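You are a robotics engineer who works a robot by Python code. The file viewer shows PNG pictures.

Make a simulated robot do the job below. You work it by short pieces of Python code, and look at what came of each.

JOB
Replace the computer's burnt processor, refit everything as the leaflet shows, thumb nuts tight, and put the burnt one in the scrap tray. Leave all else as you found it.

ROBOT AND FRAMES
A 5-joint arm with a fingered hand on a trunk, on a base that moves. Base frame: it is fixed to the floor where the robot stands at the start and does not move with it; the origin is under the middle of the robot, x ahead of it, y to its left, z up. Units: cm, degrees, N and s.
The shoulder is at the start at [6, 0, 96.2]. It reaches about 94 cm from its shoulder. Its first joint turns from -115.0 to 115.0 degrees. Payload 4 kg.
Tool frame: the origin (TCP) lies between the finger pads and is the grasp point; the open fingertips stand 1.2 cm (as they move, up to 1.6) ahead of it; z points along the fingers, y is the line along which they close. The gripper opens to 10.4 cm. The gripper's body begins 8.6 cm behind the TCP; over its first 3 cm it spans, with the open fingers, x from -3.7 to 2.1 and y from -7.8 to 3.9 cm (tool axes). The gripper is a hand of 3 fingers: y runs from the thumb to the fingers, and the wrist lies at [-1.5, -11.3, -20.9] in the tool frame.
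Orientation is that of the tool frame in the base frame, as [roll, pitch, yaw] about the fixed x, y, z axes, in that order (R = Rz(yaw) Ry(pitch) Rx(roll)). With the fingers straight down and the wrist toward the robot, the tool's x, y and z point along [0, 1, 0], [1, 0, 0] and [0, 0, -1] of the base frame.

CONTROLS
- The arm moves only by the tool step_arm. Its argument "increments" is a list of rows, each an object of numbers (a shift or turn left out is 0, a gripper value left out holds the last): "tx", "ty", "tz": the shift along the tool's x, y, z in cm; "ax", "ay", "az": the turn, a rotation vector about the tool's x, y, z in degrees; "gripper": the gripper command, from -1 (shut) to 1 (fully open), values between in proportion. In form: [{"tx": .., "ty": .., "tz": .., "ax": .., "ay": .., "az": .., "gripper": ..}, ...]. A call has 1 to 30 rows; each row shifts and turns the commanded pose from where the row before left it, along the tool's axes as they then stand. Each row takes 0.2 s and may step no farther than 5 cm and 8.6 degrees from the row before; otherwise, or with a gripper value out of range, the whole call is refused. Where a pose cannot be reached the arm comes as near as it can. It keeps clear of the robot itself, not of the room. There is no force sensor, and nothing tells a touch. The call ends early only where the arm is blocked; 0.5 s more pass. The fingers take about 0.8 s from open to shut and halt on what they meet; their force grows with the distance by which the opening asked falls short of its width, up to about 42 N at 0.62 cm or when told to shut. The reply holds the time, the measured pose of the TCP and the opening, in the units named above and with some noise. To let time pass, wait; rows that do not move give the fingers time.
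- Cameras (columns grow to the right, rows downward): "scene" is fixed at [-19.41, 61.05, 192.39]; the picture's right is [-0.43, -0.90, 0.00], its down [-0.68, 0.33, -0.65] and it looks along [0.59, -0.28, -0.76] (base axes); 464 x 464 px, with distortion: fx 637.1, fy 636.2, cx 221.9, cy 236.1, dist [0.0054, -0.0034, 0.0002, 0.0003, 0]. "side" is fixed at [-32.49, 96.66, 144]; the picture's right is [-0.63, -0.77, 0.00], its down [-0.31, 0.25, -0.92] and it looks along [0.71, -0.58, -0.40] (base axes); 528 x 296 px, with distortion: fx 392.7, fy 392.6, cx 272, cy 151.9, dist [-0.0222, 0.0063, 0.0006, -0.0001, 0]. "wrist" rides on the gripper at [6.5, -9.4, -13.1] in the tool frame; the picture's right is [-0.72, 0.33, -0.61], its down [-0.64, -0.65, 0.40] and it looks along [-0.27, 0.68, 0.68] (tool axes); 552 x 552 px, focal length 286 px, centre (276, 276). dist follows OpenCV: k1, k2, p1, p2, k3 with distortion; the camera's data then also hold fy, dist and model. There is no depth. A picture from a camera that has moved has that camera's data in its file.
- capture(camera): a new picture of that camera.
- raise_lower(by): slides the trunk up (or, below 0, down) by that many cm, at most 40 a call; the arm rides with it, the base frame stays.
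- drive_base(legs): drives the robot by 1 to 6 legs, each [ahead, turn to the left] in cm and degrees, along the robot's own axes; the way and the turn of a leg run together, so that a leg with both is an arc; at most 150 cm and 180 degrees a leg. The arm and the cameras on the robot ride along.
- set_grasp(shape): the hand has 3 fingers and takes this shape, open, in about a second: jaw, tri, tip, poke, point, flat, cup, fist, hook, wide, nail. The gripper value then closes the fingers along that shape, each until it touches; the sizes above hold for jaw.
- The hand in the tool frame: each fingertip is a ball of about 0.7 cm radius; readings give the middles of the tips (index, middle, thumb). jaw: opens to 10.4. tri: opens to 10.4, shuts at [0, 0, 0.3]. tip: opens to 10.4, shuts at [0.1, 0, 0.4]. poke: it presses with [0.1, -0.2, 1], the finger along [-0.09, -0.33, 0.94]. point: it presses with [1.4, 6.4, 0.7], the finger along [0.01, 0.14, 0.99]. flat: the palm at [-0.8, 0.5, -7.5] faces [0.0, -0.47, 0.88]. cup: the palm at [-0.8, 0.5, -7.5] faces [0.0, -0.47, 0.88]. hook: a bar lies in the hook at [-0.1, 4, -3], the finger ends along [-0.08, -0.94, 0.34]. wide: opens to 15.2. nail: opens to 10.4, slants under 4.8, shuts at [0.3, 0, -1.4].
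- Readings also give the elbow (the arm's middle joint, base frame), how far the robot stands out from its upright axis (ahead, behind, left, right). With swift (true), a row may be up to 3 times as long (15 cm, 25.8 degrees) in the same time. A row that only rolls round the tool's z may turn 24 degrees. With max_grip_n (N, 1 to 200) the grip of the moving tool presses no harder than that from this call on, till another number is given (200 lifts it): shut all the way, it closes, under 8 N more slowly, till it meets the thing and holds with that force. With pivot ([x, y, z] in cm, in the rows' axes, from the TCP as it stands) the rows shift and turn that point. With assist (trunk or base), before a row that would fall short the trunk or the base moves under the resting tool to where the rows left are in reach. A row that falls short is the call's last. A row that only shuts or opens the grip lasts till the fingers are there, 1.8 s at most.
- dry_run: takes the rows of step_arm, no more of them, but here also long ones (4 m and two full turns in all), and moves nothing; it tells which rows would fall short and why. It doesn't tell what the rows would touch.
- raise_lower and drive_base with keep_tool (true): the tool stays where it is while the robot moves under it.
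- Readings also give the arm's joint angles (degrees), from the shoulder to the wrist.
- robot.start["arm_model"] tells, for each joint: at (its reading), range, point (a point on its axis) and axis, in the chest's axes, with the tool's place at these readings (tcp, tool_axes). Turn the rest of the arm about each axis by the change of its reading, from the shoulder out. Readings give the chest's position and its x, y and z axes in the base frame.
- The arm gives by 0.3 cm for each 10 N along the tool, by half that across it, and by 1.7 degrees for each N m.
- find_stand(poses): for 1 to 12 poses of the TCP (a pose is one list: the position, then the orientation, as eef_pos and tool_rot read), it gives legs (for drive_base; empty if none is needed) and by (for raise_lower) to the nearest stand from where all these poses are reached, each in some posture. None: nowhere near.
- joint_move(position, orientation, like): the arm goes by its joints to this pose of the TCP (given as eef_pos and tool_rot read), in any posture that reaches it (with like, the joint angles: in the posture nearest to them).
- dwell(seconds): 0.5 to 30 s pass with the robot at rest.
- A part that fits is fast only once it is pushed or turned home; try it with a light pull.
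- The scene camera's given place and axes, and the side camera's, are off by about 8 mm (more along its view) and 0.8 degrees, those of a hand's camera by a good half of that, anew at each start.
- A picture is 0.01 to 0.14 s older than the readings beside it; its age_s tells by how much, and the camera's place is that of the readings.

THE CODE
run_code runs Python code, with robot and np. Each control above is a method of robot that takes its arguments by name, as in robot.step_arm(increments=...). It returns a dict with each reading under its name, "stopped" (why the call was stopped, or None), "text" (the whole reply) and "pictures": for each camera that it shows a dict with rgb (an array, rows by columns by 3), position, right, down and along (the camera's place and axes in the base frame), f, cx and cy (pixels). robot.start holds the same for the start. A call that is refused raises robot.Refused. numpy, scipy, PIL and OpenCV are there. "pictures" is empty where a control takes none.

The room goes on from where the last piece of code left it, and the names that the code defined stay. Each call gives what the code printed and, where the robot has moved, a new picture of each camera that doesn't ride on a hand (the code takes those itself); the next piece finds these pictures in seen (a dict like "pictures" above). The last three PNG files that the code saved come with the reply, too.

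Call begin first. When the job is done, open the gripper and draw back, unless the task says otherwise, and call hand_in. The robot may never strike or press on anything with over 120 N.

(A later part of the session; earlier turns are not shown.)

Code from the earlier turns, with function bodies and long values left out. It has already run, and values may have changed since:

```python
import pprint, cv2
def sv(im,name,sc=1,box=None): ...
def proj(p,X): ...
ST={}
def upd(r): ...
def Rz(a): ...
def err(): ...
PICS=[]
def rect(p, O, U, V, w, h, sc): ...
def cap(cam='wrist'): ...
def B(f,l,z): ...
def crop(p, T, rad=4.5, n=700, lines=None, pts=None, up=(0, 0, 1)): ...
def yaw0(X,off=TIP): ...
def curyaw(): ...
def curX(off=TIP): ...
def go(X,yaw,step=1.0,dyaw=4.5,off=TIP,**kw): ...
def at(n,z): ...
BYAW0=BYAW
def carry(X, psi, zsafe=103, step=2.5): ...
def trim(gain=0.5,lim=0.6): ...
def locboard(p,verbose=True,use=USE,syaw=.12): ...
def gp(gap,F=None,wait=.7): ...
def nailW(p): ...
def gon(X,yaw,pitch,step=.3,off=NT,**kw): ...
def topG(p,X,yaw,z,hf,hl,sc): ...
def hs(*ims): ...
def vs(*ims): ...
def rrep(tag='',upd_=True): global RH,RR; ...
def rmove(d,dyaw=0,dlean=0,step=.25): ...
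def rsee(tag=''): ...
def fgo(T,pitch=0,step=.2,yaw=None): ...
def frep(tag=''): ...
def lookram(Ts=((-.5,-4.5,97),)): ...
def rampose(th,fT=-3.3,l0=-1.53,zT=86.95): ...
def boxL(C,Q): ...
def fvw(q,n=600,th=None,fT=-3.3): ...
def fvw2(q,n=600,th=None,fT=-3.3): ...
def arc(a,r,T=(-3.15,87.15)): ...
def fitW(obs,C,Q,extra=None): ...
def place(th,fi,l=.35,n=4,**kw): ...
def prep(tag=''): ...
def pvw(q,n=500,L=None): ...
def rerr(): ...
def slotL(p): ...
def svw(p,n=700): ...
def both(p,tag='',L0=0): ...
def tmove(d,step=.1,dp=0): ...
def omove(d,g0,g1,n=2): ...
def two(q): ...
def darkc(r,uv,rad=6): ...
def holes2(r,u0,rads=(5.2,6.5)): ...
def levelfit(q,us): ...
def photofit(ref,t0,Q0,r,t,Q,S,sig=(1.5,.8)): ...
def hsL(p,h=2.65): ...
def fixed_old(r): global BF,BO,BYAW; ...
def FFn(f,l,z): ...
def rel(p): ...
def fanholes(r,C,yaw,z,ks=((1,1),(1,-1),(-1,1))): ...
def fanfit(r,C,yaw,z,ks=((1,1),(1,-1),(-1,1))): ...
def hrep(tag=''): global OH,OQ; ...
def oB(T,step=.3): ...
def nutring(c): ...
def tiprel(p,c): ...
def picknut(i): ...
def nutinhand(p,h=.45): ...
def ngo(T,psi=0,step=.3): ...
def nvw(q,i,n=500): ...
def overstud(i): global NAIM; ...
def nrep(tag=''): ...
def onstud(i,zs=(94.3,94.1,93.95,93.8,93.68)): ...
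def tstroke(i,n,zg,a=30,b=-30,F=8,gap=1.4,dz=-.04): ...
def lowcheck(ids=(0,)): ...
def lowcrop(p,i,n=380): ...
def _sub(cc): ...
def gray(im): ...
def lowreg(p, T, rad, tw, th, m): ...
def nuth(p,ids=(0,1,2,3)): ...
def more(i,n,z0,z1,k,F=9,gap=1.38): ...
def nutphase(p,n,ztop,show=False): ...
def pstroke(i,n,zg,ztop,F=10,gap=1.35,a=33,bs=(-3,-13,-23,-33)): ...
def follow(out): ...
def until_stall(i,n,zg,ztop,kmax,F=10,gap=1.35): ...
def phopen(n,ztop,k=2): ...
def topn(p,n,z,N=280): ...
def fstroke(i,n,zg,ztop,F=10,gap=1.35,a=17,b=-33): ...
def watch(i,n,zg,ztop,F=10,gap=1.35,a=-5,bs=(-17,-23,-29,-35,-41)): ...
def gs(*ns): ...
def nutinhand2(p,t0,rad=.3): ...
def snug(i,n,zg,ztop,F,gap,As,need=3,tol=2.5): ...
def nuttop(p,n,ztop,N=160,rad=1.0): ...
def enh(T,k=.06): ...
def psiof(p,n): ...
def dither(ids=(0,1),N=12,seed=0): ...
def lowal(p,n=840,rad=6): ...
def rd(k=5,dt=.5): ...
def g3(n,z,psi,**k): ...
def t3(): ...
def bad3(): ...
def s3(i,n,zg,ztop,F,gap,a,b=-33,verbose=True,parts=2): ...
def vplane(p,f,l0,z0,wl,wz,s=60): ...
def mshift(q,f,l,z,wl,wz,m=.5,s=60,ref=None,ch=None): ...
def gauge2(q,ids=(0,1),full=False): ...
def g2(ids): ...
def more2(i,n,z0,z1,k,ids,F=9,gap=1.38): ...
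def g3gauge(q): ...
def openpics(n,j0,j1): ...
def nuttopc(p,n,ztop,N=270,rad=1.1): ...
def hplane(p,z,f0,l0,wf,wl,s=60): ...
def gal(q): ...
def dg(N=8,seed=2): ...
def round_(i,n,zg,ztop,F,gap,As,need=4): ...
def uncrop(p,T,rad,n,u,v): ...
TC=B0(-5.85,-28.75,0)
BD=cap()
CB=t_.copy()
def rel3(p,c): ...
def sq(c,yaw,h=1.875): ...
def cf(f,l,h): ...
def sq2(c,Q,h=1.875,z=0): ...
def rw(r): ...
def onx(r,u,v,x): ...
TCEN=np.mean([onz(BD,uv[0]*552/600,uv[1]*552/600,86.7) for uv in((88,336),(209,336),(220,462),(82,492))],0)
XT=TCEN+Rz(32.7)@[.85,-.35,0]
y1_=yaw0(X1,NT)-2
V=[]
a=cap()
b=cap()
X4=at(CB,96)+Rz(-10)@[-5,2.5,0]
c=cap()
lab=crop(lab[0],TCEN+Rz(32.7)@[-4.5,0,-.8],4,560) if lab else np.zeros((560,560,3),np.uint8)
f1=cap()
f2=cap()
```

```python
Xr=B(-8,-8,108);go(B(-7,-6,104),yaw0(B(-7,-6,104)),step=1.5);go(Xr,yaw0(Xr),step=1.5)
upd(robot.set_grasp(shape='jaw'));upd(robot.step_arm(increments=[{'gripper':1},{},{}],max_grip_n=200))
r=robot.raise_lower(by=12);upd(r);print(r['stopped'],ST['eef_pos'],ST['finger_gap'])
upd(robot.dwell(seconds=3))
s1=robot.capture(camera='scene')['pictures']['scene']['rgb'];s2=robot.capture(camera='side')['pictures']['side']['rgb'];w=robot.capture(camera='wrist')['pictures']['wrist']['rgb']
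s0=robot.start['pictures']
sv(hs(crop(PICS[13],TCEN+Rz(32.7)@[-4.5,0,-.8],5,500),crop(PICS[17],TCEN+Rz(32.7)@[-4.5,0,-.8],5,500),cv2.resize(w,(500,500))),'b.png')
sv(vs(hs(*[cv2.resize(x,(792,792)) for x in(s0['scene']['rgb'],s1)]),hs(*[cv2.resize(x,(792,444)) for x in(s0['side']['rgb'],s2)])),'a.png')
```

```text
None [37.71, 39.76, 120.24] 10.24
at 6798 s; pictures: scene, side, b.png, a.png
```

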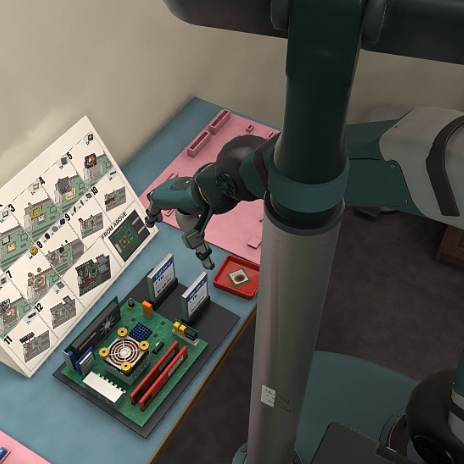

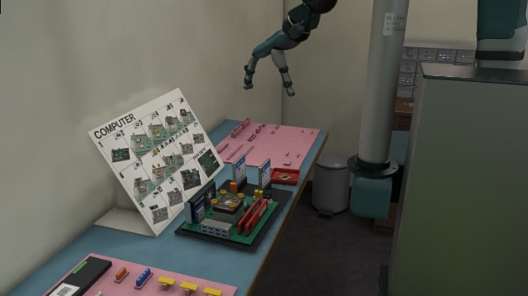

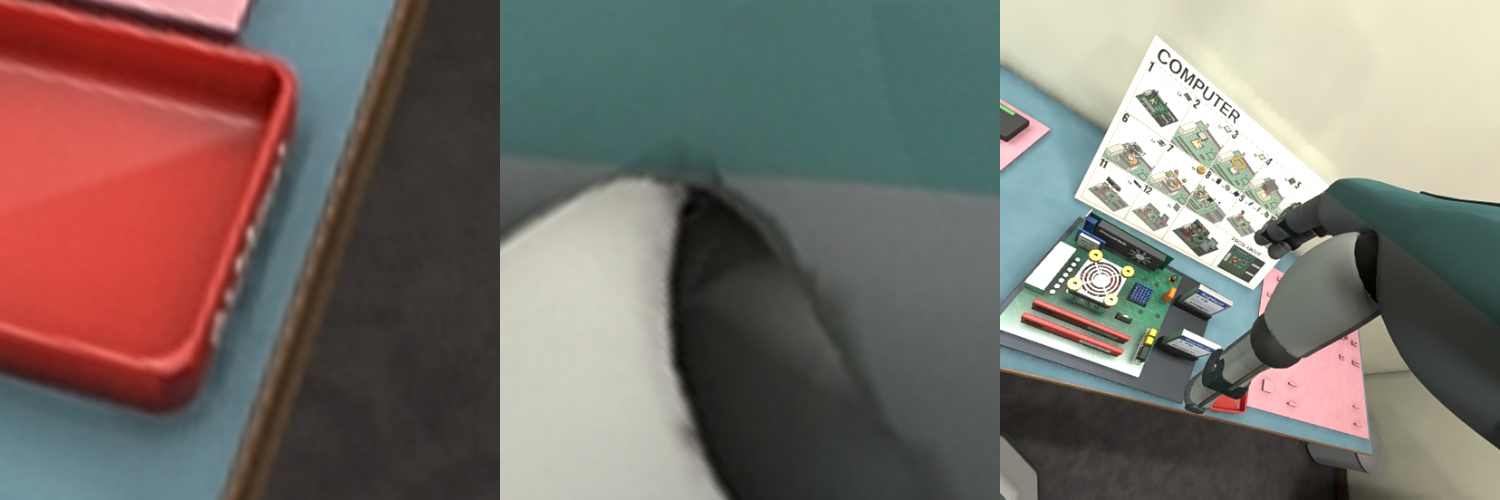

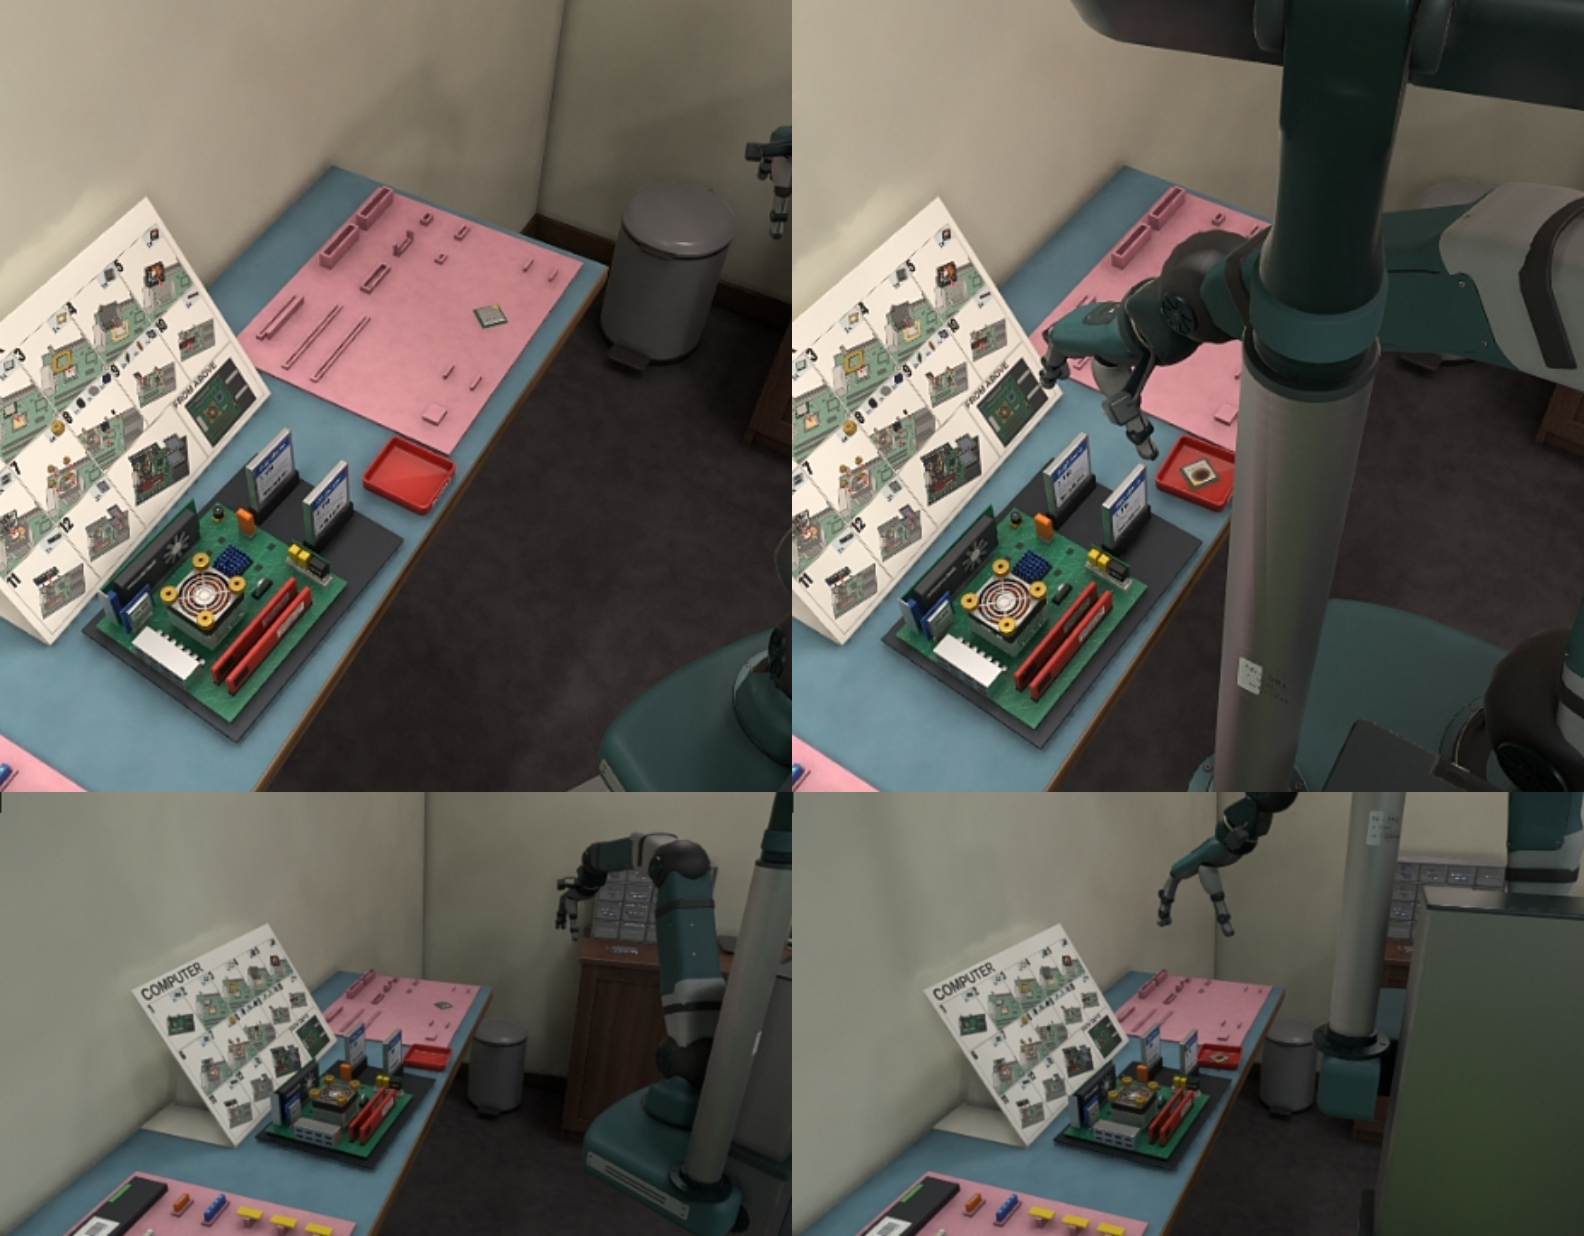

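```python
u_=Rz(32.7)@[1,0,0];v_=Rz(32.7)@[0,1,0];W=at(TCEN-4.5*u_,85.9);sc_=[]
for j,r in enumerate(PICS[:-12]):
    d=r['position']-W;D=np.linalg.norm(d);uv=np.array([proj(r,W+v_*k) for k in(-3,0,3)])
    if (d@-np.array(r['along']))>0 and uv.min()>2 and uv.max()<549:
        px=[r['rgb'][int(b_),int(a_)].astype(int) for a_,b_ in [proj(r,W+v_*k+[0,0,.6]) for k in(-3,0,3)] if 0<=a_<552 and 0<=b_<552]
        if len(px)==3 and all(x[0]>x[1]+30 for x in px): sc_.append(((-d@u_)/D/D,j))
sc_.sort(reverse=True);print(sc_[:4])
sv(vs(*[rect(PICS[j],W+v_*5+[0,0,1.8],-v_,np.array([0,0,-1.]),10,3.6,70) for s_,j in sc_[:6:2]]),'a.png')
```

```text
[(np.float64(0.01271588752560277), 21), (np.float64(0.0063003944437023725), 2478), (np.float64(0.004414353422294569), 13), (np.float64(0.004083358370958228), 25)]
at 6798 s; pictures: a.png
```

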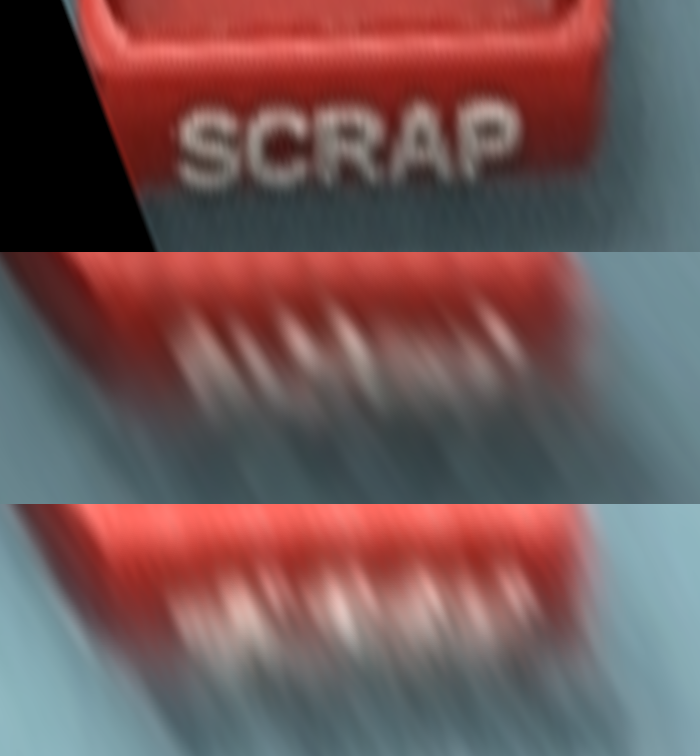

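Request:
hand_in()

```text
Handed in.
```

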